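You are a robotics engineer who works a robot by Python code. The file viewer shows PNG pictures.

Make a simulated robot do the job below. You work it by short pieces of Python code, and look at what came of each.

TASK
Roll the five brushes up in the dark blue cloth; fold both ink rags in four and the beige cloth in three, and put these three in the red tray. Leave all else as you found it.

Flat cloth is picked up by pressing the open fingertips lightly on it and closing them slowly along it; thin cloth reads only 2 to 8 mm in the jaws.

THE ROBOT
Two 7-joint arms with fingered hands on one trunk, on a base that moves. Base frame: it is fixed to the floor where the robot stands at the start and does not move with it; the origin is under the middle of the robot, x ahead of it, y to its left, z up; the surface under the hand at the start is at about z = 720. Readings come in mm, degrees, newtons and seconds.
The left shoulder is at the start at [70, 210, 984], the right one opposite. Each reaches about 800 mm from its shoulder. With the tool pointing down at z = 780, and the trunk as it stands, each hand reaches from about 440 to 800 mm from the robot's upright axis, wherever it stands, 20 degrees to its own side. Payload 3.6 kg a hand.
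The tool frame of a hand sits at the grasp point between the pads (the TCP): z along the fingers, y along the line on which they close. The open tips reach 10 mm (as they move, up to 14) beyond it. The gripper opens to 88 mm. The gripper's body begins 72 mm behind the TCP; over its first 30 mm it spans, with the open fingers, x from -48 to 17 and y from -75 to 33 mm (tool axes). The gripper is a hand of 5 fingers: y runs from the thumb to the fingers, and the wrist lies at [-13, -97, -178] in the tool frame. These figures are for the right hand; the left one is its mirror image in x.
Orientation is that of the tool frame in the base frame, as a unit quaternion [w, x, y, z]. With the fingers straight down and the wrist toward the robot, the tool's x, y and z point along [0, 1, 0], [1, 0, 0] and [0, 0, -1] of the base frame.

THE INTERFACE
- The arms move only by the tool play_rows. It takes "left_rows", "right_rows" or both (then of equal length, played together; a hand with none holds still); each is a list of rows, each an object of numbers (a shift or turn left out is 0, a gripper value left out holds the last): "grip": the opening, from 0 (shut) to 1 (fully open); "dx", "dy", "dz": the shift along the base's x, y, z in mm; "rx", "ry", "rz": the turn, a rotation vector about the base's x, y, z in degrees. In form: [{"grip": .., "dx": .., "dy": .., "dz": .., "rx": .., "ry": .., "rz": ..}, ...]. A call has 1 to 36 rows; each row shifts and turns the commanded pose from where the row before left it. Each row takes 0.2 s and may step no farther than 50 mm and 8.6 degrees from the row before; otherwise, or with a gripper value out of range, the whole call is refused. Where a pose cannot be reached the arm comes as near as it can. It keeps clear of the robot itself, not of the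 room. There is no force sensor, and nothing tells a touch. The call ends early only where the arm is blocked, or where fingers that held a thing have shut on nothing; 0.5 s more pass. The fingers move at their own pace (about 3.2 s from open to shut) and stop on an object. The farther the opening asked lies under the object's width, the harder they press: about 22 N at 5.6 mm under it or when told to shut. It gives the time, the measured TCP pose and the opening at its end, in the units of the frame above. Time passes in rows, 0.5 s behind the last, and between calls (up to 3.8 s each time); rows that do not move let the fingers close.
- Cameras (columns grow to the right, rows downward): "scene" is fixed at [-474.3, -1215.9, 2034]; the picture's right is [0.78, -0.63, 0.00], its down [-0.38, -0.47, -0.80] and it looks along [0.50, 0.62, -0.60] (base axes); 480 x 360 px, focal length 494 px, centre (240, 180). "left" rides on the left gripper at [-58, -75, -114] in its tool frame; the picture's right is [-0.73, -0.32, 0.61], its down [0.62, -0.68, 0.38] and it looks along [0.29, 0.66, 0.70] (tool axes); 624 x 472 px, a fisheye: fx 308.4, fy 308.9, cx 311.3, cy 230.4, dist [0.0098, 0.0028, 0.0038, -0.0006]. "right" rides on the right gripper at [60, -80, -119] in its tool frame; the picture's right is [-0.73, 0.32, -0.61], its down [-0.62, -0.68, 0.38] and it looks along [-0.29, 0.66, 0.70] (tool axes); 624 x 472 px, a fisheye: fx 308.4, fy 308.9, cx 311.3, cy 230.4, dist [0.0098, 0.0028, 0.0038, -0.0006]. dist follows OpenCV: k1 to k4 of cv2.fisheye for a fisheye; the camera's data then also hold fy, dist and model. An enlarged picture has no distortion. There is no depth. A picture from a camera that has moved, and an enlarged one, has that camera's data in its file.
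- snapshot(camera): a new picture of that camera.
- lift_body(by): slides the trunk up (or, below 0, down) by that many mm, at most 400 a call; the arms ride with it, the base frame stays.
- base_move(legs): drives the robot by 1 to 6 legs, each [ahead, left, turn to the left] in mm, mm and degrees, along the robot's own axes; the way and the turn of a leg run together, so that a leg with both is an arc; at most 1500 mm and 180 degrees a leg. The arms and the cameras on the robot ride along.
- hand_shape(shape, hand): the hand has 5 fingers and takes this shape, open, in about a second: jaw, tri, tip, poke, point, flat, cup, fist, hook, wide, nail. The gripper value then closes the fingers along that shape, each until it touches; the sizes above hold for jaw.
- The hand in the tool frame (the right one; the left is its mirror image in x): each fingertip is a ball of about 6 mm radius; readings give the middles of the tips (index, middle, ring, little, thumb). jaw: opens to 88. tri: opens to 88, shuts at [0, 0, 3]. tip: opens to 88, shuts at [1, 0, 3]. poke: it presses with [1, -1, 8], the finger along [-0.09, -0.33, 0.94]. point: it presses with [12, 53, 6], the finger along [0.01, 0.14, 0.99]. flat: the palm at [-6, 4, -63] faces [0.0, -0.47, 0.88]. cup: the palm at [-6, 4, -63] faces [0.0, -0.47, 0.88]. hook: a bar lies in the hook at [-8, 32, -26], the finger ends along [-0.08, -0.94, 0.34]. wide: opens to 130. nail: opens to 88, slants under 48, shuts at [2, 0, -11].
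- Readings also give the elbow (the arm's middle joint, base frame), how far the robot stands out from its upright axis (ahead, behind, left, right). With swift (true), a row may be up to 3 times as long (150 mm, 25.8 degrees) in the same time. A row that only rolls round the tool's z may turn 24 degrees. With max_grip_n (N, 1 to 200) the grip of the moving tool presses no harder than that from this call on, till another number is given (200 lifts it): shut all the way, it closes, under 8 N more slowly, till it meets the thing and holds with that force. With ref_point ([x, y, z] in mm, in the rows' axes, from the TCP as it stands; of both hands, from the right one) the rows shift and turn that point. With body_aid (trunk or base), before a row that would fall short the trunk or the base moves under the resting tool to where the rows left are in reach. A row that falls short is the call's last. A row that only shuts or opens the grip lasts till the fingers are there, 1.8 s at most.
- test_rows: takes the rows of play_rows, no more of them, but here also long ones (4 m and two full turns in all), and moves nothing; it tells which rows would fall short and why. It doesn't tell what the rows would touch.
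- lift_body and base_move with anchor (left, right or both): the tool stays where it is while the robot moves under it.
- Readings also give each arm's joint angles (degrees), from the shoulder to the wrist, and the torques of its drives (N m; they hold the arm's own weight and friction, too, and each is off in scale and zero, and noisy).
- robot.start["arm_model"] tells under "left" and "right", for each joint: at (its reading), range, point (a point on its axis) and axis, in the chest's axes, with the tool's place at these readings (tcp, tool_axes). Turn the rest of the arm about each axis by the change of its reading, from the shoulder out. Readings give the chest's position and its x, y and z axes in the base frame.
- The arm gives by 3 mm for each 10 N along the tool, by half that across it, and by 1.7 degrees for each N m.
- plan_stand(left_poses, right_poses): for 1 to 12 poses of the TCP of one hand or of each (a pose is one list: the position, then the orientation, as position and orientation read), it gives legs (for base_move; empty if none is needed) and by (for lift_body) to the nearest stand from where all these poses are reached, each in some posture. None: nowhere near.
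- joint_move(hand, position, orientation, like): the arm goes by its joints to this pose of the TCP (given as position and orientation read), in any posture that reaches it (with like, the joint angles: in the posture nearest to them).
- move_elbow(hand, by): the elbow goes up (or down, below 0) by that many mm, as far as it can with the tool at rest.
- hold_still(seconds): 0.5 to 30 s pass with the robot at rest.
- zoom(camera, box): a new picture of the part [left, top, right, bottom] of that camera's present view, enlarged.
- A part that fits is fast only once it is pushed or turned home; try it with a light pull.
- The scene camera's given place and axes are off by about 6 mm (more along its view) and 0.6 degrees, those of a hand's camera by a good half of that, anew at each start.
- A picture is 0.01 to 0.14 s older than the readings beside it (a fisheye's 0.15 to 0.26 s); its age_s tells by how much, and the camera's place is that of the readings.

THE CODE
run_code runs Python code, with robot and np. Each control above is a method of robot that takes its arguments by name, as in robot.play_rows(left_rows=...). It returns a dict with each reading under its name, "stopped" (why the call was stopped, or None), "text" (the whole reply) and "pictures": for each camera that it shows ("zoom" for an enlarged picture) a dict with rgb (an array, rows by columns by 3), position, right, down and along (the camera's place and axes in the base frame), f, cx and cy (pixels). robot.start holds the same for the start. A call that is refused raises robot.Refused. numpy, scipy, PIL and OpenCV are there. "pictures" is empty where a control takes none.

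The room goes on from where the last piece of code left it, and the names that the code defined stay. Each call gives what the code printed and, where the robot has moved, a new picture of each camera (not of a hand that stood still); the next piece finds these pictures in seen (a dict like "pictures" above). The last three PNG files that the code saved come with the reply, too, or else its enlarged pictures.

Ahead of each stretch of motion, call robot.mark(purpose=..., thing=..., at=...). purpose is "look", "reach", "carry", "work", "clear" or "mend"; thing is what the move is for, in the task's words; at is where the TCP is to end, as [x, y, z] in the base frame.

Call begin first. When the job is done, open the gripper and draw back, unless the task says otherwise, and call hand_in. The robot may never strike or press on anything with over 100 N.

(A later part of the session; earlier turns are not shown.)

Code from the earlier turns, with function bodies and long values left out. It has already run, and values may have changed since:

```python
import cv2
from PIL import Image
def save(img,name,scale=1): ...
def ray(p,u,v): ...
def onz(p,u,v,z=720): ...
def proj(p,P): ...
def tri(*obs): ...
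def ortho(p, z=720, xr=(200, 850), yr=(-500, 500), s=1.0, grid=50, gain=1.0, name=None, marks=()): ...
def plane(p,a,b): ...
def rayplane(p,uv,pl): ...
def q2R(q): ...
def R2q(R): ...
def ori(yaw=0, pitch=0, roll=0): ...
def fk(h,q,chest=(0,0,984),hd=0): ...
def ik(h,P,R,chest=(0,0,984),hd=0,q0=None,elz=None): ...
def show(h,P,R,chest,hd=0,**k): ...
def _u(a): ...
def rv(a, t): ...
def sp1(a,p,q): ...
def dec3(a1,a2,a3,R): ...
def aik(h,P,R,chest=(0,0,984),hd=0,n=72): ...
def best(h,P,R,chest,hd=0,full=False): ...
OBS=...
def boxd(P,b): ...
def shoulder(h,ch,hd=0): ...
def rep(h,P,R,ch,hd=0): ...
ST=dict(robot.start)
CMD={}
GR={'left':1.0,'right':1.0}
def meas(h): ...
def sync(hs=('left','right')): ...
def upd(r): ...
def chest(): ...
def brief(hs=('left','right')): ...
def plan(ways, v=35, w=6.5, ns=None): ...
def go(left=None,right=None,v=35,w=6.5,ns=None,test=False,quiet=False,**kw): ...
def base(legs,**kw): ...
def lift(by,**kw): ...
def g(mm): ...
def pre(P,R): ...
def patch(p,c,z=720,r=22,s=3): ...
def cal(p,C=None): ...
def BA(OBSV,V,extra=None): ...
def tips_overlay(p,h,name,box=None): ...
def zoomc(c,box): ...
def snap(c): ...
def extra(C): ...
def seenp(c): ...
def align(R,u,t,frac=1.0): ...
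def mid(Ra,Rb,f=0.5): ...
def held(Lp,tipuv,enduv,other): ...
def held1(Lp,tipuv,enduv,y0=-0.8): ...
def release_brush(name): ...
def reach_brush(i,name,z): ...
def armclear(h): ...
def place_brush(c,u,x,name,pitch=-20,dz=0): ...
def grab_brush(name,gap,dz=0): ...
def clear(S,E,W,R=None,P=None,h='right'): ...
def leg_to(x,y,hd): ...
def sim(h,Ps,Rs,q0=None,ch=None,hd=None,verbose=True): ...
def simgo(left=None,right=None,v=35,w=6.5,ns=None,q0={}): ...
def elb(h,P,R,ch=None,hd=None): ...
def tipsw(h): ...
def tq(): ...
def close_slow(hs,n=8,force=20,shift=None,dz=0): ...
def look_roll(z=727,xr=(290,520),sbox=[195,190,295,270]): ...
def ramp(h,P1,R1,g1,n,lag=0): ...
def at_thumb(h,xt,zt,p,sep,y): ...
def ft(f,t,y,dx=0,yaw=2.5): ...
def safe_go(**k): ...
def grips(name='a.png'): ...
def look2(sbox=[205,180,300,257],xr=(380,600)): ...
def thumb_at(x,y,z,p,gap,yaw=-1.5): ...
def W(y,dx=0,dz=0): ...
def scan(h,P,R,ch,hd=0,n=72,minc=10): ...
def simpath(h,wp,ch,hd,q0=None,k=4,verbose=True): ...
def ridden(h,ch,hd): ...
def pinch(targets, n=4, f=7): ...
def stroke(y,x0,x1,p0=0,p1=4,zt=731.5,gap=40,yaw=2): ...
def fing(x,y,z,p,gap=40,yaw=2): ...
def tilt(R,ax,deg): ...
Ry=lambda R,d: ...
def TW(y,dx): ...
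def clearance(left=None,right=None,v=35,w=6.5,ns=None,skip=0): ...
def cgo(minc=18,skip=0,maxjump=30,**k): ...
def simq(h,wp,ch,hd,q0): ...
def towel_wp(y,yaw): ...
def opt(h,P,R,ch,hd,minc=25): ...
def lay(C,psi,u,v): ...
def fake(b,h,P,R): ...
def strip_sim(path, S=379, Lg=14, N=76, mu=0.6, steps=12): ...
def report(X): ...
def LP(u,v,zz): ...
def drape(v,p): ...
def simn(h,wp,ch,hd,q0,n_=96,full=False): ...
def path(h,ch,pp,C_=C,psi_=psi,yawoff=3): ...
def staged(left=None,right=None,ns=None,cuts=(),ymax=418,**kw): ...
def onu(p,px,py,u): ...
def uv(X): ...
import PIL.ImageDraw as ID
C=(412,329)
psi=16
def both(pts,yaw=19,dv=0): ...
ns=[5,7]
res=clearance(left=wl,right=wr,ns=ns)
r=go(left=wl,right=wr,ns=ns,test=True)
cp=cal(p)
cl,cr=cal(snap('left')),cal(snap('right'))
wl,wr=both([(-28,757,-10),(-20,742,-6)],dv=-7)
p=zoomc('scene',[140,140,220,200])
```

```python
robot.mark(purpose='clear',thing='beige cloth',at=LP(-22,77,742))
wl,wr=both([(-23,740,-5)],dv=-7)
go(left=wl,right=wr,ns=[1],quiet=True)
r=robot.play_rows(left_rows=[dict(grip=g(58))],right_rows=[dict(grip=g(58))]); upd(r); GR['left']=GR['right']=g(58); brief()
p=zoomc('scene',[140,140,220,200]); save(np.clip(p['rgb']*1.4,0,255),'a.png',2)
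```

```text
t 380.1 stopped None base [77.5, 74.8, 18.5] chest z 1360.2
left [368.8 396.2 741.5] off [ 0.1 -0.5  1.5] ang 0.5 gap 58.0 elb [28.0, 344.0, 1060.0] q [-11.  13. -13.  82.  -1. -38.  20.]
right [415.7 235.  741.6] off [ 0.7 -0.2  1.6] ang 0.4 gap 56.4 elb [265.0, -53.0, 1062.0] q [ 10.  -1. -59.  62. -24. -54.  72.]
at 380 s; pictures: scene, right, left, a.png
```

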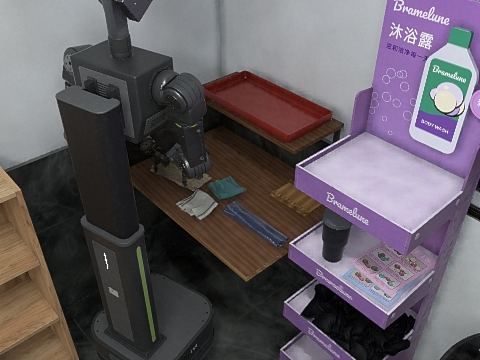

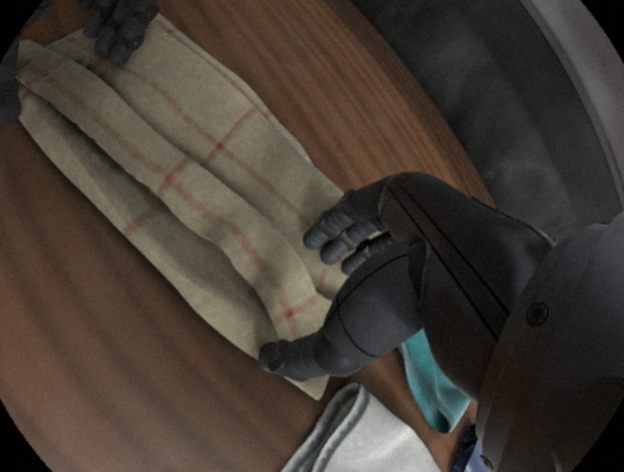

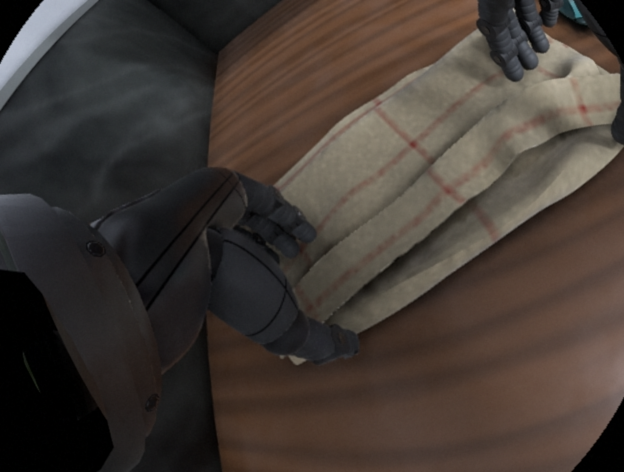

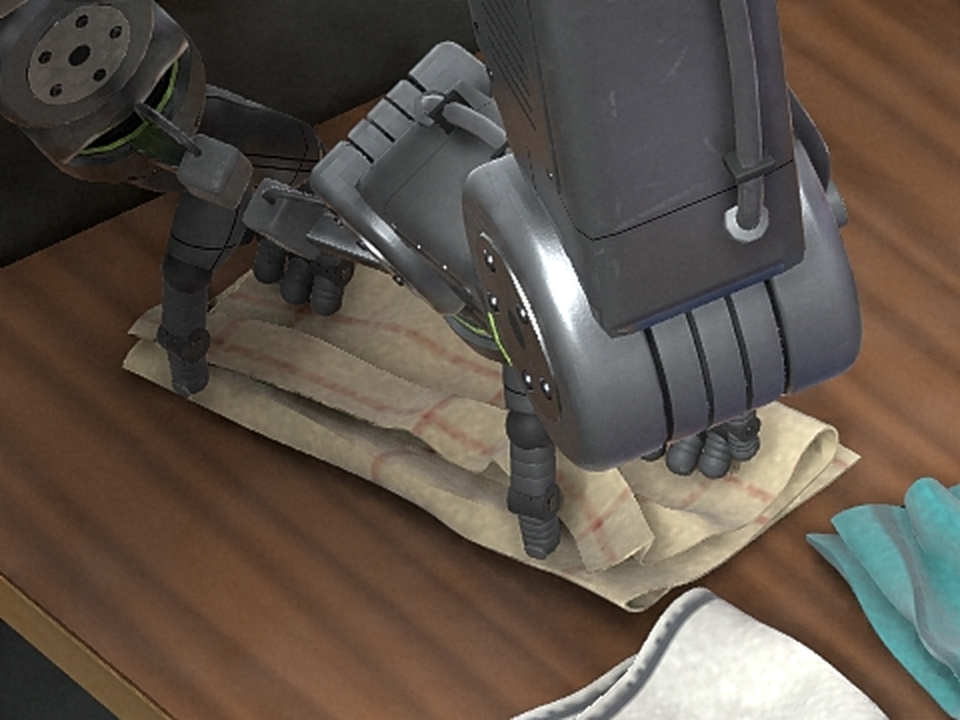

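```python
cl,cr=cal(snap('left')),cal(snap('right'))
def orthouv(p,z,ur=(-90,110),vr=(-170,150),s=3,gain=1.3):
    us=np.arange(ur[1],ur[0],-1/s); vs=np.arange(vr[1],vr[0],-1/s); U,V=np.meshgrid(us,vs,indexing='ij')
    c,s_=np.cos(np.radians(psi)),np.sin(np.radians(psi))
    w=proj(p,np.stack([C[0]+U*c-V*s_,C[1]+U*s_+V*c,np.full_like(U,z)],-1)).astype(np.float32)
    im=np.clip(cv2.remap(np.ascontiguousarray(p['rgb']),w[...,0],w[...,1],cv2.INTER_CUBIC)*float(gain),0,255).astype(np.uint8); ov=im.copy()
    for u in range(-200,200,25):
        if ur[0]<u<ur[1]: r_=int((ur[1]-u)*s); cv2.line(ov,(0,r_),(im.shape[1],r_),(255,255,0),1); cv2.putText(im,str(u),(2,r_-2),0,.4,(255,255,0),1); cv2.putText(ov,str(u),(2,r_-2),0,.4,(255,255,0),1)
    for v in range(-200,200,25):
        if vr[0]<v<vr[1]: c_=int((vr[1]-v)*s); cv2.line(ov,(c_,0),(c_,im.shape[0]),(255,255,0),1); cv2.putText(im,str(v),(c_+2,12),0,.4,(255,255,0),1); cv2.putText(ov,str(v),(c_+2,12),0,.4,(255,255,0),1)
    return cv2.addWeighted(ov,.25,im,.75,0)
save(orthouv(cl,730,gain=1.6),'a.png'); save(orthouv(cr,730,gain=1.6),'b.png')
for nm,a,b in (('str2',(413,145),(219,147)),('pleat',(431,168),(189,160)),('hemstripe',(449,191),(169,180)),('hemedge',(462,203),(159,195)),('fold1',(496,239),(125,236))):
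    r_=tri((cl,*a),(cr,*b)); print(nm,r_[1], uv(r_[0]))
print([uv(t) for t in tipsw('left')],[uv(t) for t in tipsw('right')])
```

```text
str2 [0.7, 0.7] [ 27.6  -9.5 720.4]
pleat [1.0, 1.0] [ -2.6  -6.5 733.9]
hemstripe [0.6, 0.6] [-17.1  -6.5 729.7]
hemedge [0.6, 0.6] [-25.7  -8.1 727.4]
fold1 [1.2, 1.2] [-52.  -10.5 727.9]
[array([ 12.3,  73.8, 735.6]), array([ 10.5,  86.8, 735.5]), array([ 10.6, 101.9, 738.7]), array([ 12.7, 114.8, 749.2]), array([-59. ,  74.7, 741.1])] [array([ 12.4, -84.7, 736.3]), array([ 11.5, -98.8, 734.5]), array([  13.2, -113.3,  737.4]), array([  17.2, -125.4,  749.9]), array([-58.9, -92.1, 742.5])]
at 380 s; pictures: a.png, b.png
```

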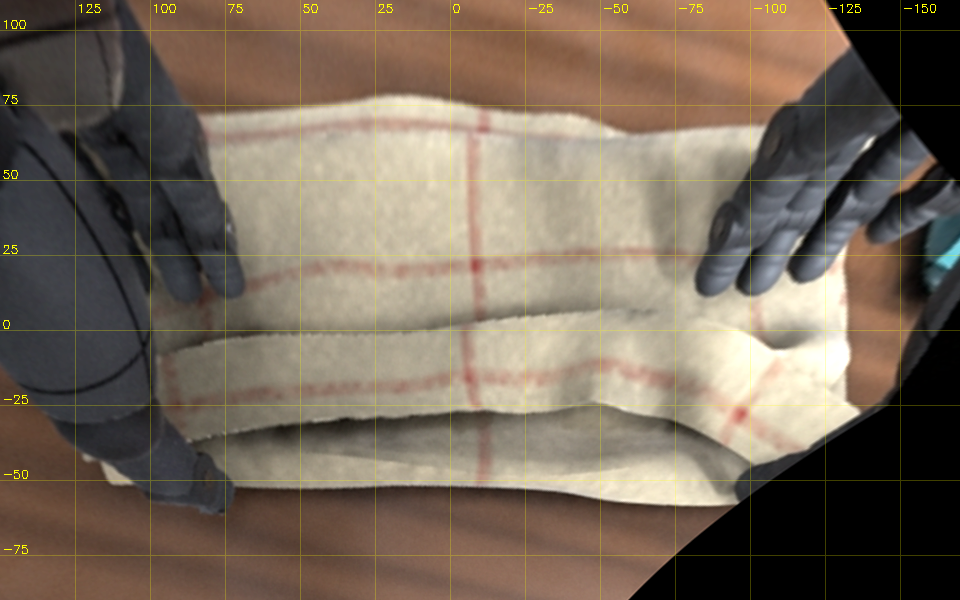

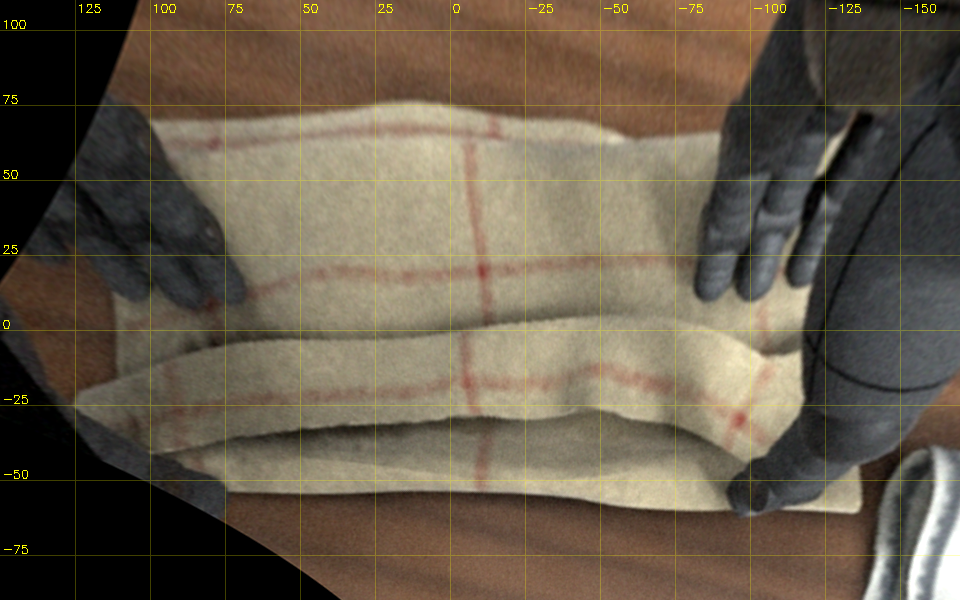

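```python
PL=LP(-24,72,740); PR=LP(-26,-96,740); R0=ori(17,1.5)
robot.mark(purpose='reach',thing='beige cloth',at=LP(-24,72,726))
go(left=[(LP(-24,72,744),R0,g(36))],right=[(LP(-26,-96,744),R0,g(40))],ns=[4],quiet=True,max_grip_n=200)
print([uv(t) for t in tipsw('left')[[0,1,4]]],[uv(t) for t in tipsw('right')[[0,1,4]]]); brief()
```

```text
[array([ -1.1,  66.3, 742.7]), array([ -0.1,  79.3, 742.5]), array([-47.8,  70.4, 741.1])] [array([ -0.8, -90.7, 743.5]), array([   0.4, -104.9,  744. ]), array([-51. , -97.1, 741.5])]
t 381.5 stopped None base [77.5, 74.8, 18.5] chest z 1360.2
left [369.  390.4 745.2] off [-0.1 -1.2  1.2] ang 0.5 gap 36.1 elb [13.0, 338.0, 1062.0] q [-14.  12. -12.  84.  -4. -29.  20.]
right [414.5 229.1 745.7] off [ 1.  -0.5  1.7] ang 0.5 gap 38.9 elb [252.0, -64.0, 1058.0] q [  7.   0. -60.  64. -35. -53.  80.]
at 382 s; pictures: scene, right, left
```

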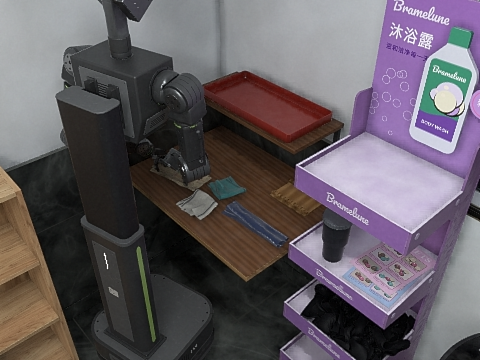

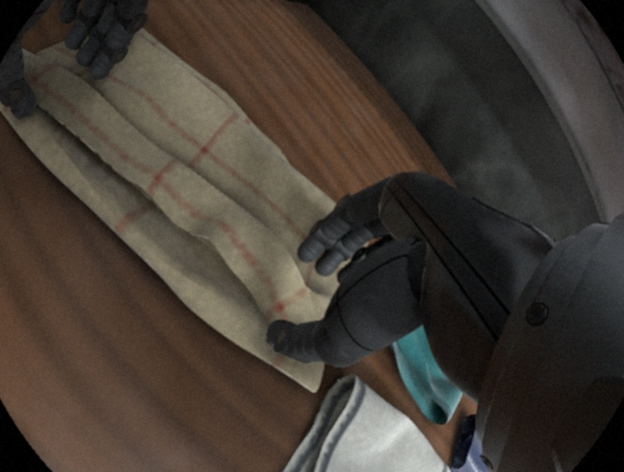

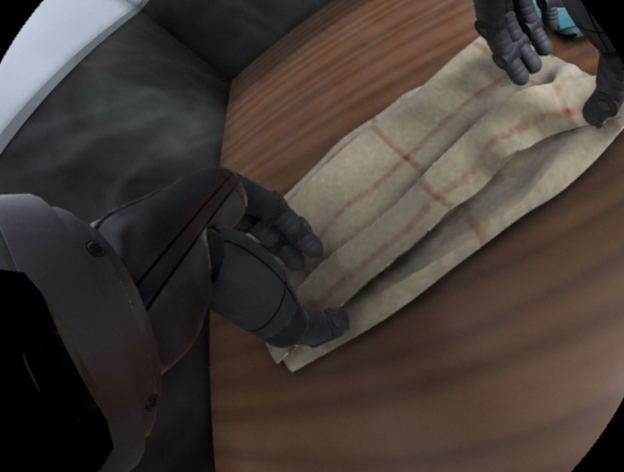

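```python
R0=ori(17,1.0)
robot.mark(purpose='reach',thing='beige cloth',at=LP(-23,72,725))
pinch({'left':(LP(-22.5,72,724.8),R0),'right':(LP(-25,-96,724.5),R0)},n=3,f=7)
robot.mark(purpose='carry',thing='beige cloth',at=LP(-8,72,780))
go(left=[(LP(-21,73,740),ori(17,3),None),(LP(-8,73,780),ori(17,10),None)],right=[(LP(-23,-97,740),ori(17,3),None),(LP(-9,-97,780),ori(17,10),None)],ns=[2,3],max_grip_n=10)
p=zoomc('scene',[140,140,220,200]); save(np.clip(p['rgb']*1.4,0,255),'a.png',2)
```

```text
t 385.6 stopped None base [77.5, 74.8, 18.5] chest z 1360.3
left [372.2 390.7 731.1] off [ 1.7 -1.3  6.3] ang 0.8 gap 7.4 elb [25.0, 335.0, 1059.0] q [-12.  11. -12.  78.  -5. -26.  20.]
right [414.6 230.2 730.2] off [0.2 0.4 5.7] ang 0.4 gap 9.2 elb [254.0, -51.0, 1060.0] q [  9.  -2. -60.  58. -36. -50.  82.]
left [[378.9, 387.2, 728.5], [373.7, 401.4, 727.9], [367.4, 413.3, 729.3], [364.1, 425.2, 741.2], [362.3, 386.6, 729.0]]
right [[417.9, 236.2, 728.3], [420.2, 222.6, 728.5], [422.7, 208.1, 729.8], [428.1, 196.5, 740.4], [403.1, 226.7, 729.1]]
t 387.5 stopped None base [77.5, 74.8, 18.5] chest z 1360.4
left [383.7 396.2 781.5] off [-0.5 -0.8  1.5] ang 0.4 gap 2.3 elb [-3.0, 329.0, 1065.0] q [-18.  11. -10.  90.  -7. -25.  20.]
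right [430.6 232.9 781.9] off [ 0.5 -0.4  1.9] ang 0.4 gap 0.0 elb [252.0, -78.0, 1057.0] q [  7.   3. -62.  72. -42. -57.  84.]
at 388 s; pictures: scene, right, left, a.png
```

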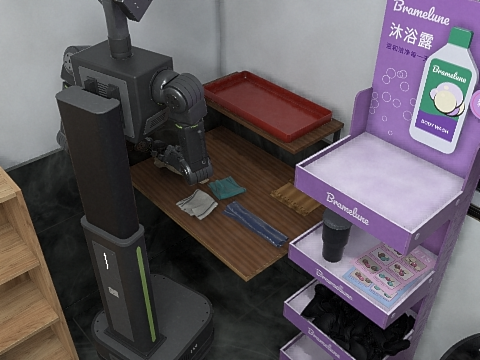

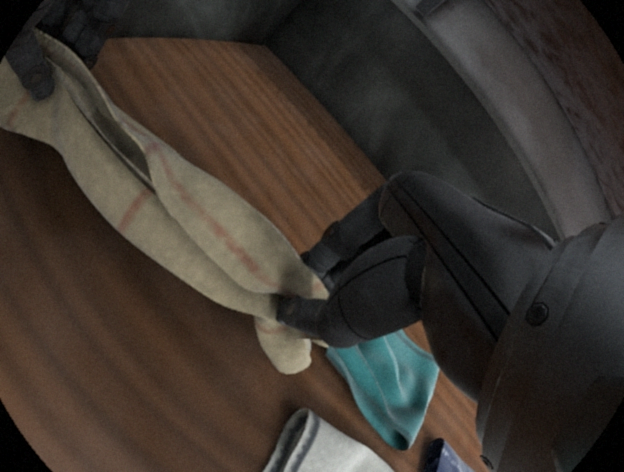

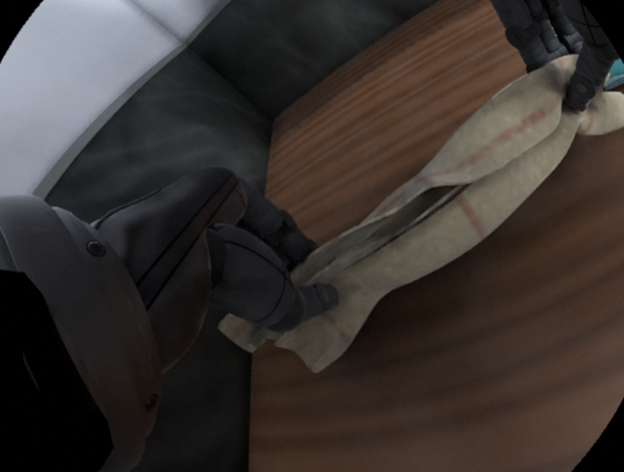

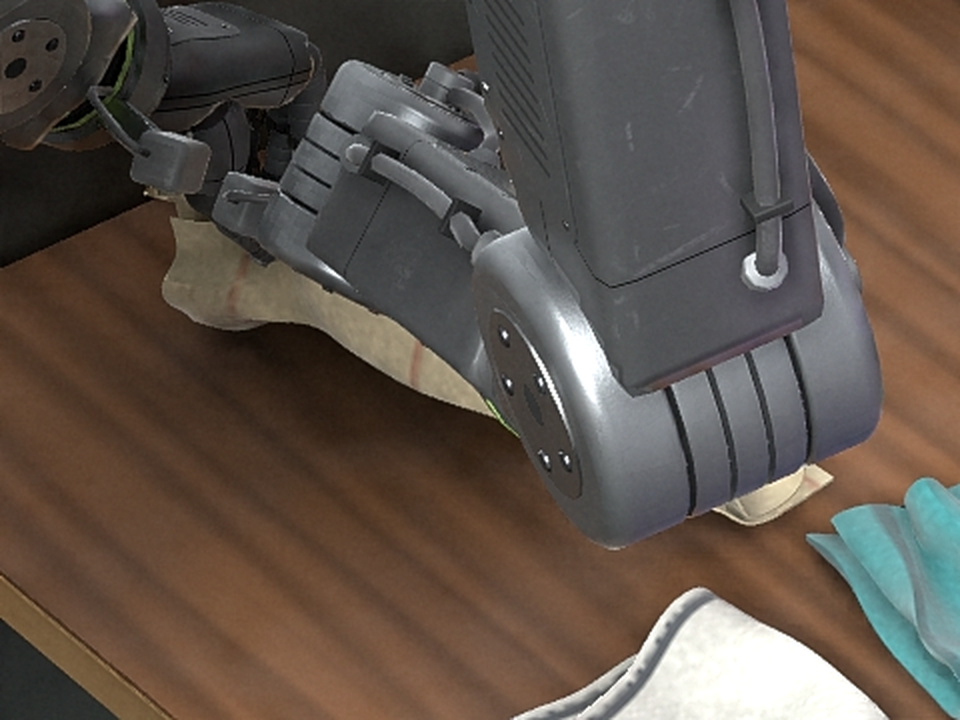

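```python
pt=cal(zoomc('scene',[195,55,345,167]))
save(pt['rgb'],'a.png',2)
ortho(pt,z=1063,xr=(540,900),yr=(-230,420),s=1.5,name='b.png',gain=1.3)
ortho(pt,z=1098,xr=(540,900),yr=(-230,420),s=1.5,name='c.png',gain=1.3)
```

```text
at 388 s; pictures: a.png, b.png, c.png
```

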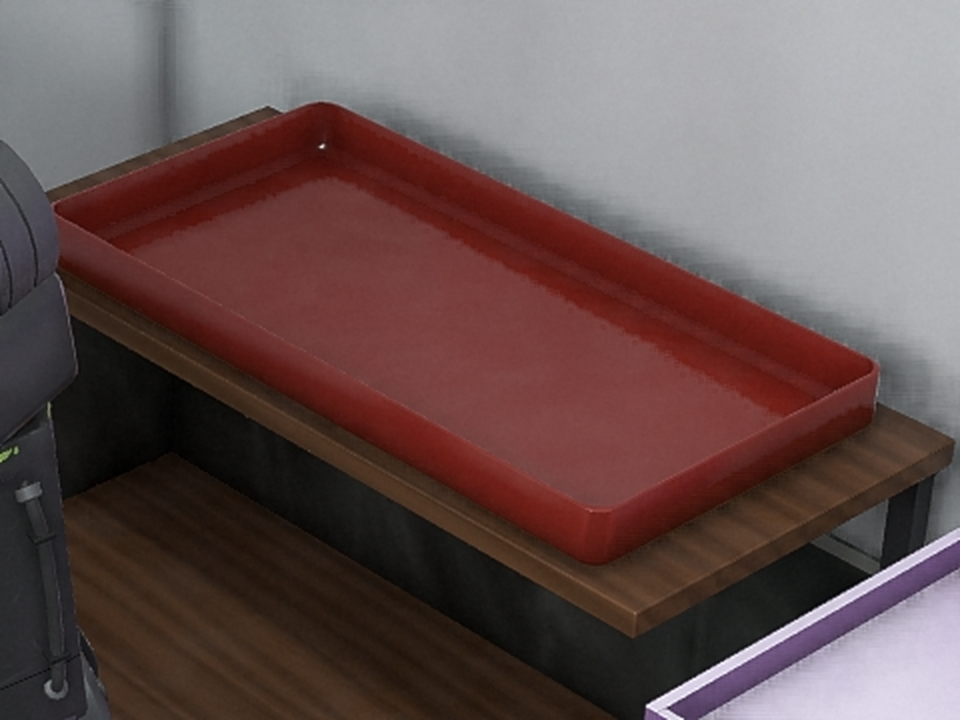

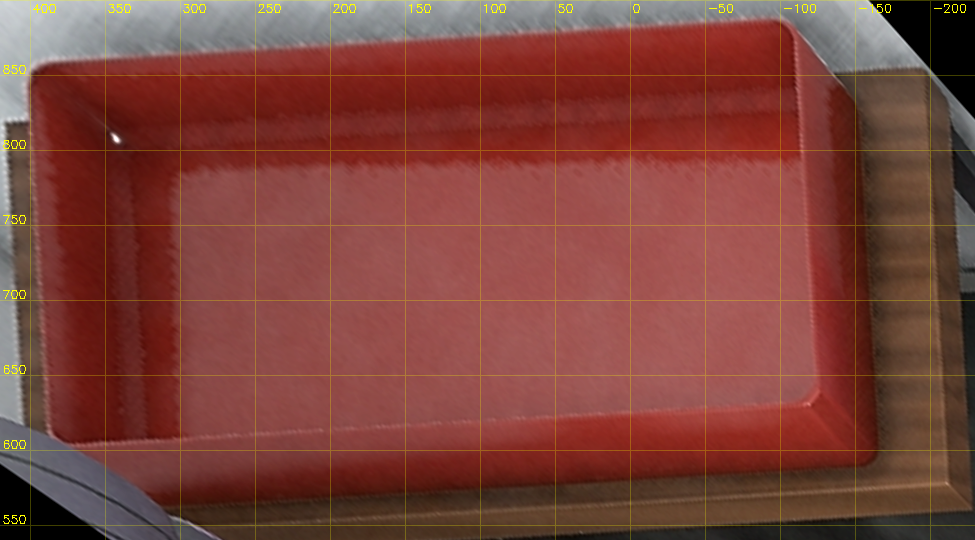

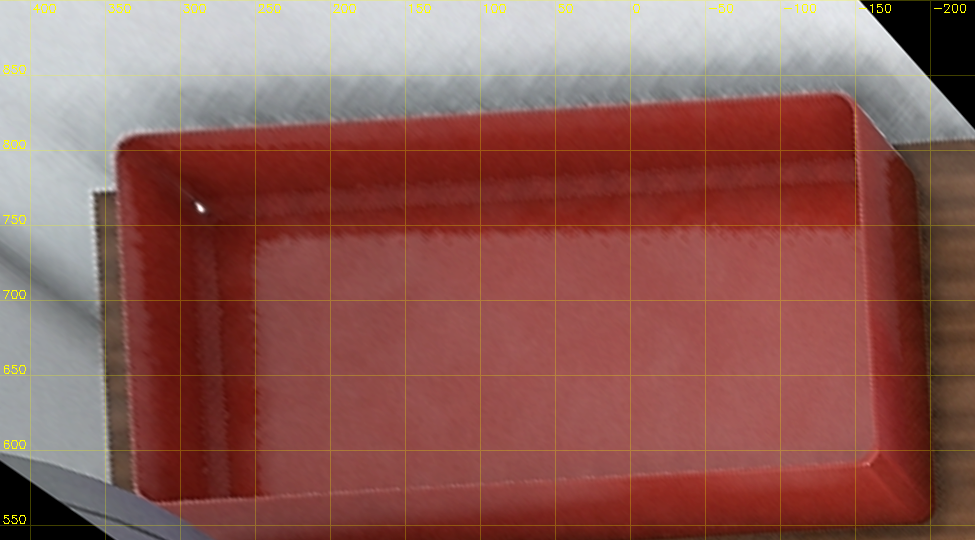

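```python
TC=(702,89); tpsi=3.1
def TP(a,b,z_): return list(lay(TC,tpsi,a,b))+[z_]
OBS['wall']=([815,-2000,0],[1000,2000,2500])
def bpath(h,ch,hd,pp=(35,35,25,5),yaw=4):
    P0,R0_=ridden(h,ch,hd); b=113+(85 if h=='left' else -85)
    return [(P0,R0_),(TP(-215,b+25,1180),ori(yaw+3,pp[0])),(TP(-140,b,1235),ori(yaw,pp[1])),(TP(0,b,1230),ori(yaw,pp[1])),(TP(62,b,1175),ori(yaw,pp[2])),(TP(-48,b,1078),ori(yaw,pp[3]))]
for (bx,by,hd_) in ((77.5,74.8,18.5),(110,110,8),(140,130,4)):
    for cz in (1360,1400):
        ch=(bx,by,cz)
        print((bx,by,hd_,cz),[simn(h,bpath(h,ch,hd_),ch,hd_,ST[h+'_joint angles']) for h in ('left','right')])
```

```text
(77.5, 74.8, 18.5, 1360) [(-999, -99, 999), (-999, -99, 999)]
(77.5, 74.8, 18.5, 1400) [(69, 3, 15), (69, 1, 11)]
(110, 110, 8, 1360) [(-999, -99, 999), (-999, -99, 999)]
(110, 110, 8, 1400) [(-999, -99, 999), (69, 0, 11)]
(140, 130, 4, 1360) [(-999, -99, 999), (-999, -99, 999)]
(140, 130, 4, 1400) [(-999, -99, 999), (-999, -99, 999)]
at 388 s; pictures: none, as the robot has not moved
```

```python
def best(h,P,R,ch,hd):
    o=opt(h,P,R,ch,hd,minc=30); return '--' if o is None else f'{o[0]}/{o[2]}'
for (bx,by,hd_) in ((77.5,74.8,18.5),(70,120,8)):
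    ch=(bx,by,1400); print((bx,by,hd_))
    for a,z_ in ((-215,1180),(-140,1235),(0,1230),(62,1175),(-48,1078)):
        print((a,z_),' | '.join(f'p{p_}: {best("left",TP(a,198,z_),ori(4,p_),ch,hd_)} {best("right",TP(a,28,z_),ori(4,p_),ch,hd_)}' for p_ in (0,15,30,45,60,75)))
```

```text
(77.5, 74.8, 18.5)
(-215, 1180) p0: -- -- | p15: -- -- | p30: 3/1092 -- | p45: 5/1096 4/1101 | p60: 11/1104 11/1119 | p75: 21/1107 20/1115
(-140, 1235) p0: -- -- | p15: -- -- | p30: 1/1116 -- | p45: 13/1099 5/1096 | p60: 16/1093 10/1099 | p75: 24/1092 18/1105
(0, 1230) p0: 1/1318 -- | p15: 3/1234 -- | p30: 17/1198 2/1138 | p45: 33/1170 21/1117 | p60: 34/1150 31/1110 | p75: 36/1149 35/1111
(62, 1175) p0: 19/1335 3/1324 | p15: 30/1324 9/1327 | p30: 31/1230 18/1144 | p45: 33/1201 29/1135 | p60: -- -- | p75: -- --
(-48, 1078) p0: 6/1191 6/1319 | p15: 19/1164 6/1107 | p30: 35/1131 23/1097 | p45: 39/1127 31/1095 | p60: 39/1125 34/1097 | p75: 36/1125 29/1094
(70, 120, 8)
(-215, 1180) p0: -- -- | p15: -- -- | p30: -- 0/1092 | p45: 1/1106 4/1102 | p60: 8/1117 11/1117 | p75: 18/1116 20/1114
(-140, 1235) p0: -- -- | p15: -- -- | p30: -- -- | p45: 7/1095 8/1098 | p60: 11/1092 12/1121 | p75: 19/1094 20/1113
(0, 1230) p0: -- -- | p15: -- 1/1335 | p30: 12/1153 9/1146 | p45: 29/1137 23/1131 | p60: 35/1130 33/1124 | p75: 32/1120 36/1125
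(62, 1175) p0: 11/1312 9/1332 | p15: 14/1234 16/1330 | p30: 27/1179 22/1162 | p45: 33/1163 33/1155 | p60: -- -- | p75: -- --
(-48, 1078) p0: -- 11/1316 | p15: 14/1124 11/1325 | p30: 30/1108 26/1104 | p45: 34/1105 33/1110 | p60: 36/1105 35/1103 | p75: 35/1113 30/1105
at 388 s; pictures: none, as the robot has not moved
```

```python
def bpath(h,ch,hd,yaw=4,af=-35,pf=20):
    P0,R0_=ridden(h,ch,hd); b=113+(85 if h=='left' else -85)
    return [(P0,R0_),(TP(-235,b+45,1050),ori(yaw+6,50)),(TP(-185,b+10,1205),ori(yaw+1,66)),(TP(-120,b,1235),ori(yaw,62)),(TP(10,b,1225),ori(yaw,48)),(TP(af+100,b,1172),ori(yaw,36)),(TP(af,b,1079),ori(yaw,pf))]
for (bx,by,hd_) in ((77.5,74.8,18.5),(55,60,8),(45,40,5)):
    ch=(bx,by,1400)
    print((bx,by,hd_),[simn(h,bpath(h,ch,hd_),ch,hd_,ST[h+'_joint angles']) for h in ('left','right')])
ch=(77.5,74.8,1400)
for h in ('left','right'):
    for o in simn(h,bpath(h,ch,18.5),ch,18.5,ST[h+'_joint angles'],full=True)[::2]: print(o)
print([ (k,ST[k]) for k in ST if 'stand' in k or 'out' in k])
```

```text
(77.5, 74.8, 18.5) [(47, 15, 12), (46, 7, 12)]
(55, 60, 8) [(47, 12, 19), (46, 8, 11)]
(45, 40, 5) [(47, 12, 15), (46, 8, 13)]
(81, 'lwall', (383, 396, 821), (-2, 334, 1105), 36, 3, array([-18.,  13., -11.,  90.,  -9., -25.,  23.]))
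(106, 'lwall', (403, 374, 886), (-24, 309, 1109), 32, 5, array([-23.,   9.,  -9., 101., -14., -20.,  22.]))
(128, 'lwall', (423, 352, 951), (-35, 293, 1113), 30, 5, array([-26.,   7., -10., 110., -24., -14.,  28.]))
(147, 'lwall', (444, 329, 1017), (-36, 274, 1114), 27, 6, array([-27.,   4., -12., 116., -35.,  -8.,  34.]))
(154, 'lwall', (467, 310, 1088), (-25, 272, 1110), 22, 4, array([-25.,   3., -15., 122., -42.,  -7.,  38.]))
(154, 'lwall', (493, 294, 1166), (4, 284, 1101), 17, 4, array([-19.,   4., -19., 127., -35., -11.,  32.]))
(135, 'lwall', (538, 283, 1220), (69, 305, 1092), 17, 9, array([ -6.,   4., -23., 127., -27., -21.,  25.]))
(109, 'lwall', (614, 282, 1231), (160, 331, 1105), 27, 9, array([ 12.,   4., -26., 115., -20., -34.,  25.]))
(94, 'lwall', (701, 287, 1225), (246, 346, 1147), 24, 11, array([ 30.,   1., -28.,  95., -13., -40.,  26.]))
(94, 'lwall', (756, 290, 1172), (294, 346, 1187), 22, 12, array([ 41.,  -1., -31.,  73.,  -6., -40.,  26.]))
(62, 'shelf', (689, 286, 1110), (251, 355, 1153), 26, 5, array([ 32.,   3., -33.,  85.,  -2., -52.,  24.]))
(186, 'table', (430, 232, 821), (254, -77, 1096), 24, 0, array([  7.,   3., -63.,  71., -42., -57.,  84.]))
(224, 'shelf', (439, 208, 886), (239, -119, 1093), 17, 8, array([  1.,   9., -62.,  88., -54., -64.,  84.]))
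(210, 'stand_top', (449, 185, 952), (245, -152, 1098), 10, 6, array([  1.,  16., -65., 100., -63., -71.,  87.]))
(201, 'stand_top', (458, 161, 1017), (238, -177, 1102), 7, 5, array([ -2.,  20., -64., 110., -74., -74.,  86.]))
(206, 'stand_top', (476, 141, 1088), (225, -189, 1104), 10, 5, array([ -6.,  21., -58., 119., -82., -71.,  82.]))
(182, 'stand_top', (502, 125, 1166), (251, -192, 1108), 8, 4, array([ -1.,  23., -57., 127., -83., -73.,  75.]))
(162, 'stand_top', (547, 113, 1220), (282, -182, 1111), 10, 9, array([  5.,  23., -50., 131., -73., -71.,  67.]))
(137, 'shelf', (623, 112, 1231), (334, -165, 1125), 11, 12, array([ 15.,  22., -41., 126., -53., -70.,  60.]))
(108, 'shelf', (710, 117, 1225), (377, -133, 1143), 15, 9, array([ 25.,  18., -33., 112., -34., -66.,  53.]))
(77, 'shelf', (765, 120, 1172), (399, -108, 1157), 19, 9, array([ 31.,  15., -29.,  95., -23., -62.,  48.]))
(62, 'shelf', (698, 116, 1110), (368, -127, 1136), 10, 4, array([ 23.,  17., -31., 103., -19., -71.,  49.]))
[('stands out', [430.0, 270.0, 320.0, 280.0]), ("left joints allow a turn about the tool's z of", [50.0, -20.0]), ("right joints allow a turn about the tool's z of", [20.0, -100.0])]
at 388 s; pictures: none, as the robot has not moved
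```

```python
robot.mark(purpose='carry',thing='beige cloth',at=TP(10,198,1225))
lift(40)
def W(h):
    b=113+(85 if h=='left' else -85); P0=CMD[h][0]
    return [(P0+np.array([8,-3,85]),ori(15,22),None),(TP(-240,b+50,1060),ori(10,52),None),(TP(-190,b+10,1208),ori(5,66),None),(TP(-120,b,1240),ori(4,62),None),(TP(20,b,1225),ori(4,48),None)]
wl,wr=W('left'),W('right'); ns=[3,5,5,3,6]
res=clearance(left=wl,right=wr,ns=ns); r=go(left=wl,right=wr,ns=ns,test=True)
rows,poses,_=plan({'left':wl,'right':wr},35,6.5,ns); print(np.linalg.norm(poses['left'][0]-poses['right'][0],axis=1).round(0))
assert all(c>=30 and j<=35 for c,m,j in res.values()) and 'every row is in reach' in r['text']
safe_go(left=wl,right=wr,ns=ns,max_grip_n=10)
p=zoomc('scene',[170,40,330,160]); save(np.clip(p['rgb']*1.3,0,255),'a.png',2)
```

```text
t 388.9 stopped None base [77.5, 74.8, 18.5] chest z 1400.3
left [384.1 396.  821.3] off [0. 0. 0.] ang 0.0 gap 2.3 elb [-3.0, 329.0, 1105.0] q [-18.  11. -10.  90.  -7. -24.  20.]
right [431.  233.  821.5] off [0. 0. 0.] ang 0.0 gap 0.0 elb [254.0, -78.0, 1097.0] q [  7.   3. -63.  72. -42. -57.  84.]
left worst (82, 'lwall', 0, (-1, 327, 1104)) margin 13 jump 7 end (124, 'shelf') (251, 314, 1147) [ 29.  -5. -22.  93. -11. -37.  15.]
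right worst (103, 'shelf', 22, (392, -141, 1154)) margin 8 jump 7 end (103, 'shelf') (392, -141, 1154) [ 28.  21. -35. 110. -33. -67.  56.]
n 22 max step 38 ['every row is in reach']
[170. 170. 170. 170. 169. 169. 169. 170. 170. 170. 170. 170. 170. 170.
 170. 170. 170. 170. 170. 170. 170. 170. 170.]
t 394.7 stopped None base [77.5, 74.8, 18.5] chest z 1400.0
left [ 712.   288.  1224.4] off [ 0.7  0.2 -0.6] ang 0.4 gap 2.3 elb [254.0, 370.0, 1160.0] q [ 34.   6. -34.  93. -15. -40.  34.]
right [ 720.5  118.  1225.4] off [ 0.  -0.   0.4] ang 0.3 gap 0.0 elb [367.0, -116.0, 1136.0] q [ 24.  14. -28. 110. -35. -62.  49.]
at 395 s; pictures: scene, right, left, a.png
```

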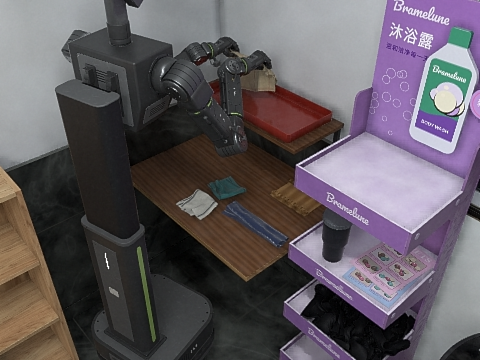

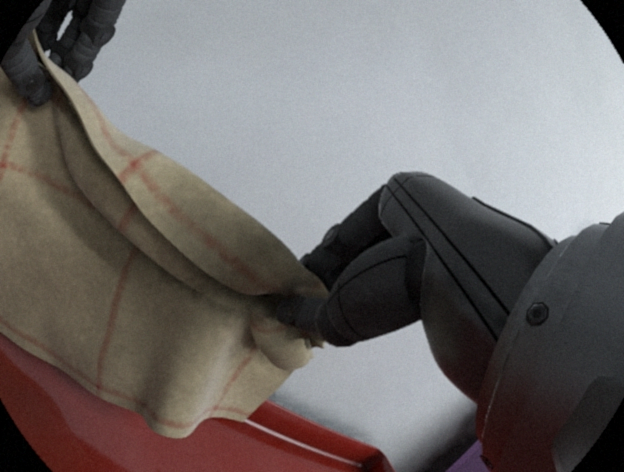

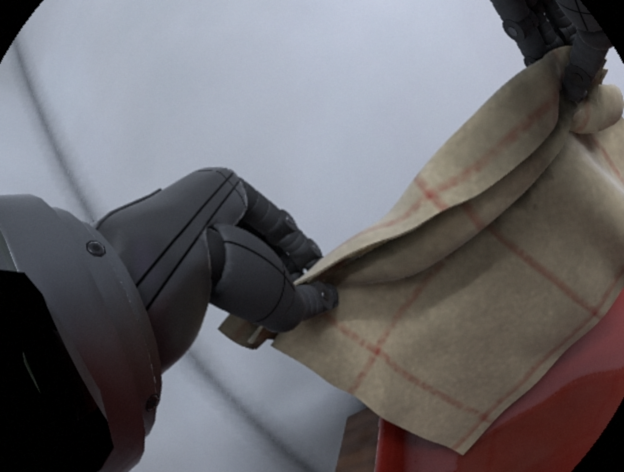

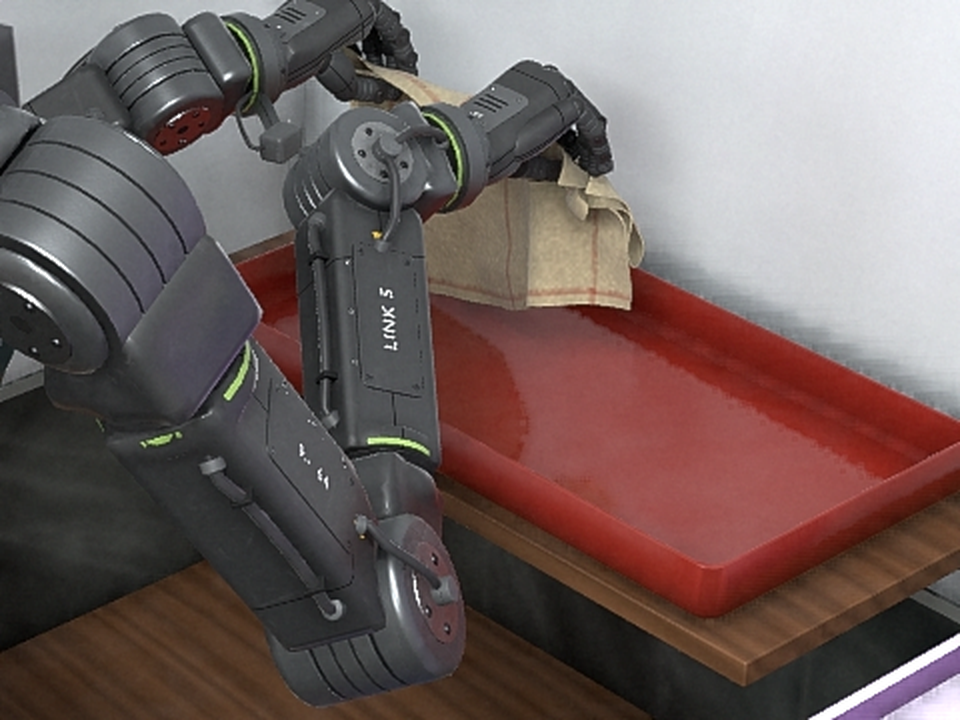

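```python
cl,cr,cp=cal(snap('left')),cal(snap('right')),cal(p)
def ab(X):
    c,s_=np.cos(np.radians(tpsi)),np.sin(np.radians(tpsi)); d=np.array(X[:2])-np.array(TC); return np.array([d@[c,s_],d@[-s_,c],X[2]]).round(1)
for nm,a,b in (('mid bottom stripe',(596,313),(98,388)),('hem stripe',(425,188),(131,167)),('left cross',(377,352),(4,163))):
    r_=tri((cl,*a),(cr,*b)); print(nm,r_[1], ab(r_[0]))
r_=tri((cr,246,420),(cp,631/2,309/2)); print('right corner',r_[1],ab(r_[0]))
r_=tri((cr,214,408),(cp,594/2,292/2)); print('right cross',r_[1],ab(r_[0]))
def ona(p,px,py,a):
    o,d=ray(p,px,py); n=np.array([np.cos(np.radians(tpsi)),np.sin(np.radians(tpsi)),0]); t=((np.array(TP(a,0,0))-o)@n)/(d@n); return ab(o+t*d)
for a in (15,30,45): print(a,ona(cl,462,453,a),ona(cl,484,417,a))
print('tray far-left rim corner',ab(onz(cl,381,418,1098)),'far-right',ab(onz(cr,381,453,1098)))
save(np.clip(cl['rgb']*1.5,0,255)[150:,200:],'a.png',2)
```

```text
mid bottom stripe [1.4, 1.4] [  25.8   81.2 1099.6]
hem stripe [3.7, 3.7] [   7.4  125.9 1226.6]
left cross [0.4, 0.4] [  27.5  199.9 1171.6]
right corner [1.4, 1.4] [  41.8  -13.9 1123.4]
right cross [0.6, 0.6] [  34.2   13.9 1127. ]
15 [  15.   199.2 1075.3] [  15.   172.7 1097.3]
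30 [  30.   205.9 1057. ] [  30.   176.5 1081.3]
45 [  45.   212.7 1038.6] [  45.   180.4 1065.4]
tray far-left rim corner [  66.2  252.4 1098. ] far-right [ 116.2 -243.  1098. ]
at 395 s; pictures: a.png
```

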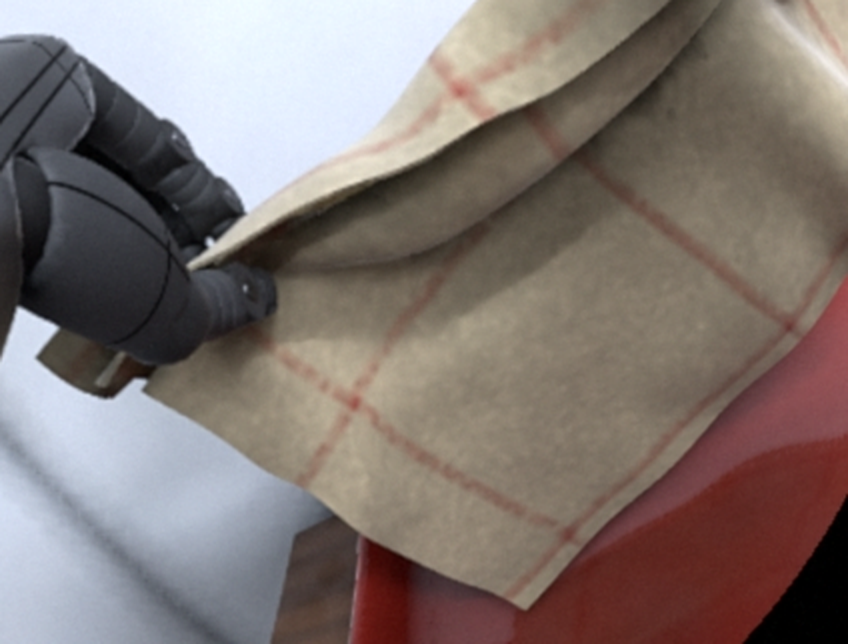

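```python
img=Image.new('RGB',(1000,1000),'white'); d=ID.Draw(img)
cases=[(160,[(0,165),(-8,152),(-18,138),(-15,100),(-60,62),(-108,16)]),
       (160,[(0,165),(-10,152),(-32,128),(-20,100),(-65,64),(-112,16)]),
       (135,[(0,140),(-8,127),(-16,112),(-20,95),(-62,60),(-108,16)]),
       (160,[(0,165),(-10,152),(-30,130),(-35,100),(-80,64),(-125,16)])]
for n_,(S_,pth) in enumerate(cases):
    L=strip_sim(pth,S=S_,Lg=17,N=int(S_/4))
    for X,c in zip(L[-4:],('red','green','blue','black')):
        d.line([(600+2.2*a,240+250*n_-2.2*b) for a,b in X if b<108],fill=c)
    print(report(L[-1]),'min u %.0f'%L[-1][:,0].min())
img.save('a.png')
p3=zoomc('scene',[235,55,295,100]); save(np.clip(p3['rgb']*1.3,0,255),'b.png',2)
```

```text
edge 2 folds [(-129, 170)] min u -129
edge 1 folds [(-131, 170)] min u -131
edge 1 folds [(-116, 150)] min u -116
edge 1 folds [(-138, 180)] min u -138
at 395 s; pictures: a.png, b.png
```

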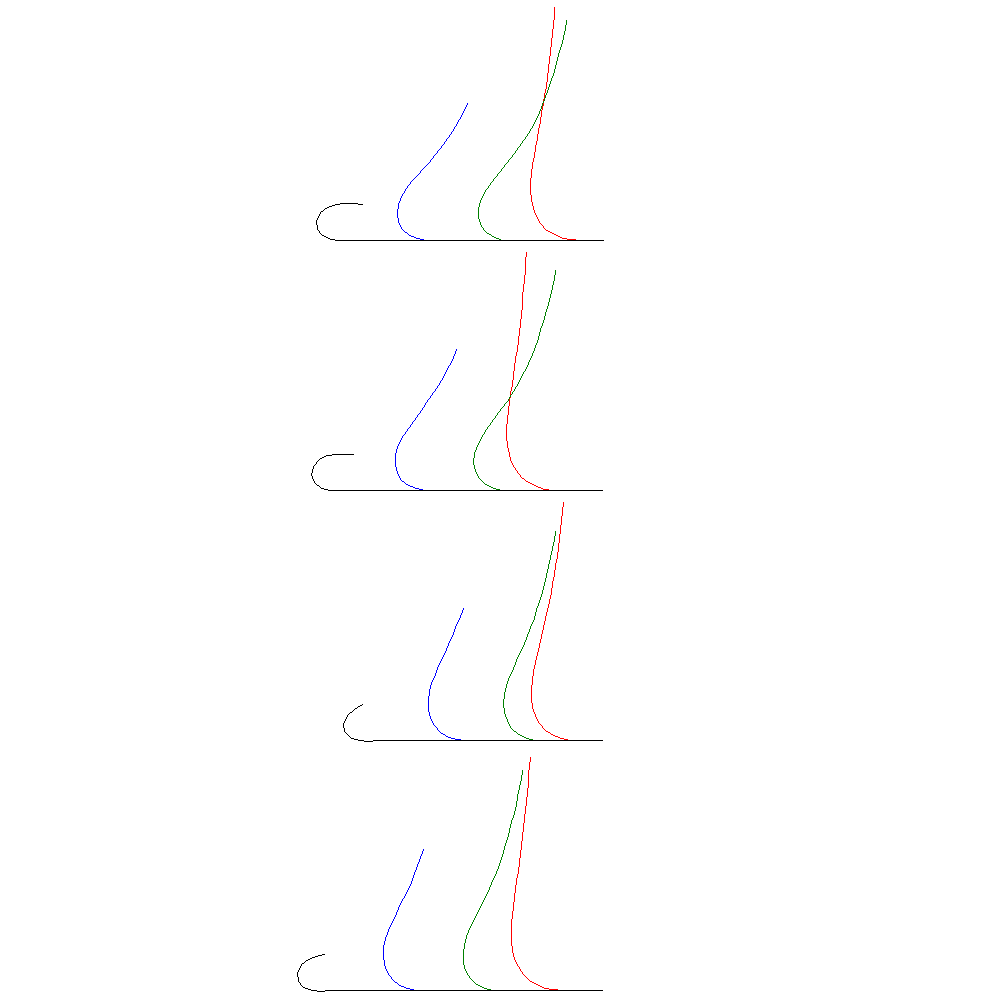

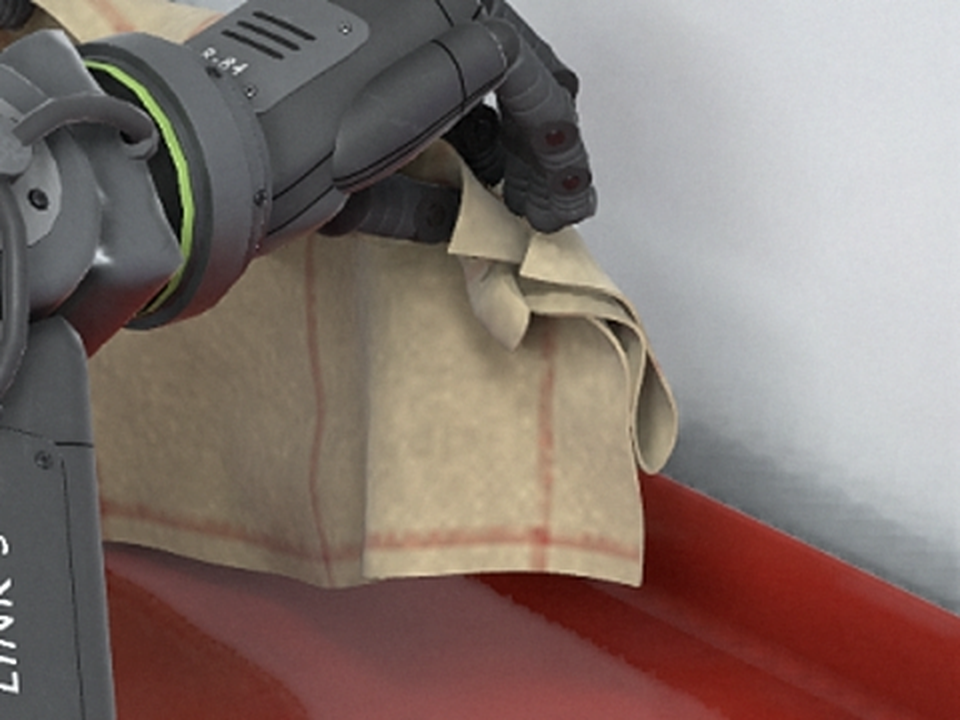

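```python
FZ=1063
def tw(pts,bc=108,D=169,yaw=4):
    L=[];R_=[]
    for al,hl,ar,hr,p_ in pts:
        db=np.sqrt(D**2-(al-ar)**2-(hl-hr)**2)
        L.append((TP(al,bc+db/2,FZ+hl),ori(yaw,p_),None)); R_.append((TP(ar,bc-db/2,FZ+hr),ori(yaw,p_),None))
    return L,R_
wl,wr=tw([(44,168,38,120,43),(28,146,29,103,39),(16,118,22,93,35),(28,88,25,82,31)])
ns=[5,3,3,3]
res=clearance(left=wl,right=wr,ns=ns); r=go(left=wl,right=wr,ns=ns,test=True)
assert all(c>=30 and j<=35 for c,m,j in res.values()) and 'every row is in reach' in r['text']
robot.mark(purpose='carry',thing='beige cloth',at=wl[-1][0])
safe_go(left=wl,right=wr,ns=ns,max_grip_n=10)
p=zoomc('scene',[205,55,305,130]); save(np.clip(p['rgb']*1.3,0,255),'a.png',2)
```

```text
left worst (72, 'lwall', 0, (256, 368, 1160)) margin 25 jump 3 end (83, 'lwall') (274, 357, 1171) [ 37.   2. -34.  82.  -4. -48.  27.]
right worst (80, 'shelf', 6, (369, -113, 1136)) margin 14 jump 2 end (80, 'shelf') (371, -113, 1137) [ 24.  14. -26. 102. -22. -67.  45.]
n 14 max step 12 ['every row is in reach']
t 399.2 stopped None base [77.5, 74.8, 18.5] chest z 1400.5
left [ 720.7  282.8 1150.5] off [ 1.1  0.1 -0.5] ang 0.2 gap 2.3 elb [278.0, 388.0, 1186.0] q [ 42.   8. -43.  82.  -3. -49.  37.]
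right [ 725.8  113.7 1145.5] off [ 0.1 -0.2  0.5] ang 0.3 gap 0.0 elb [368.0, -111.0, 1137.0] q [ 24.  13. -26. 103. -22. -67.  44.]
at 399 s; pictures: scene, right, left, a.png
```

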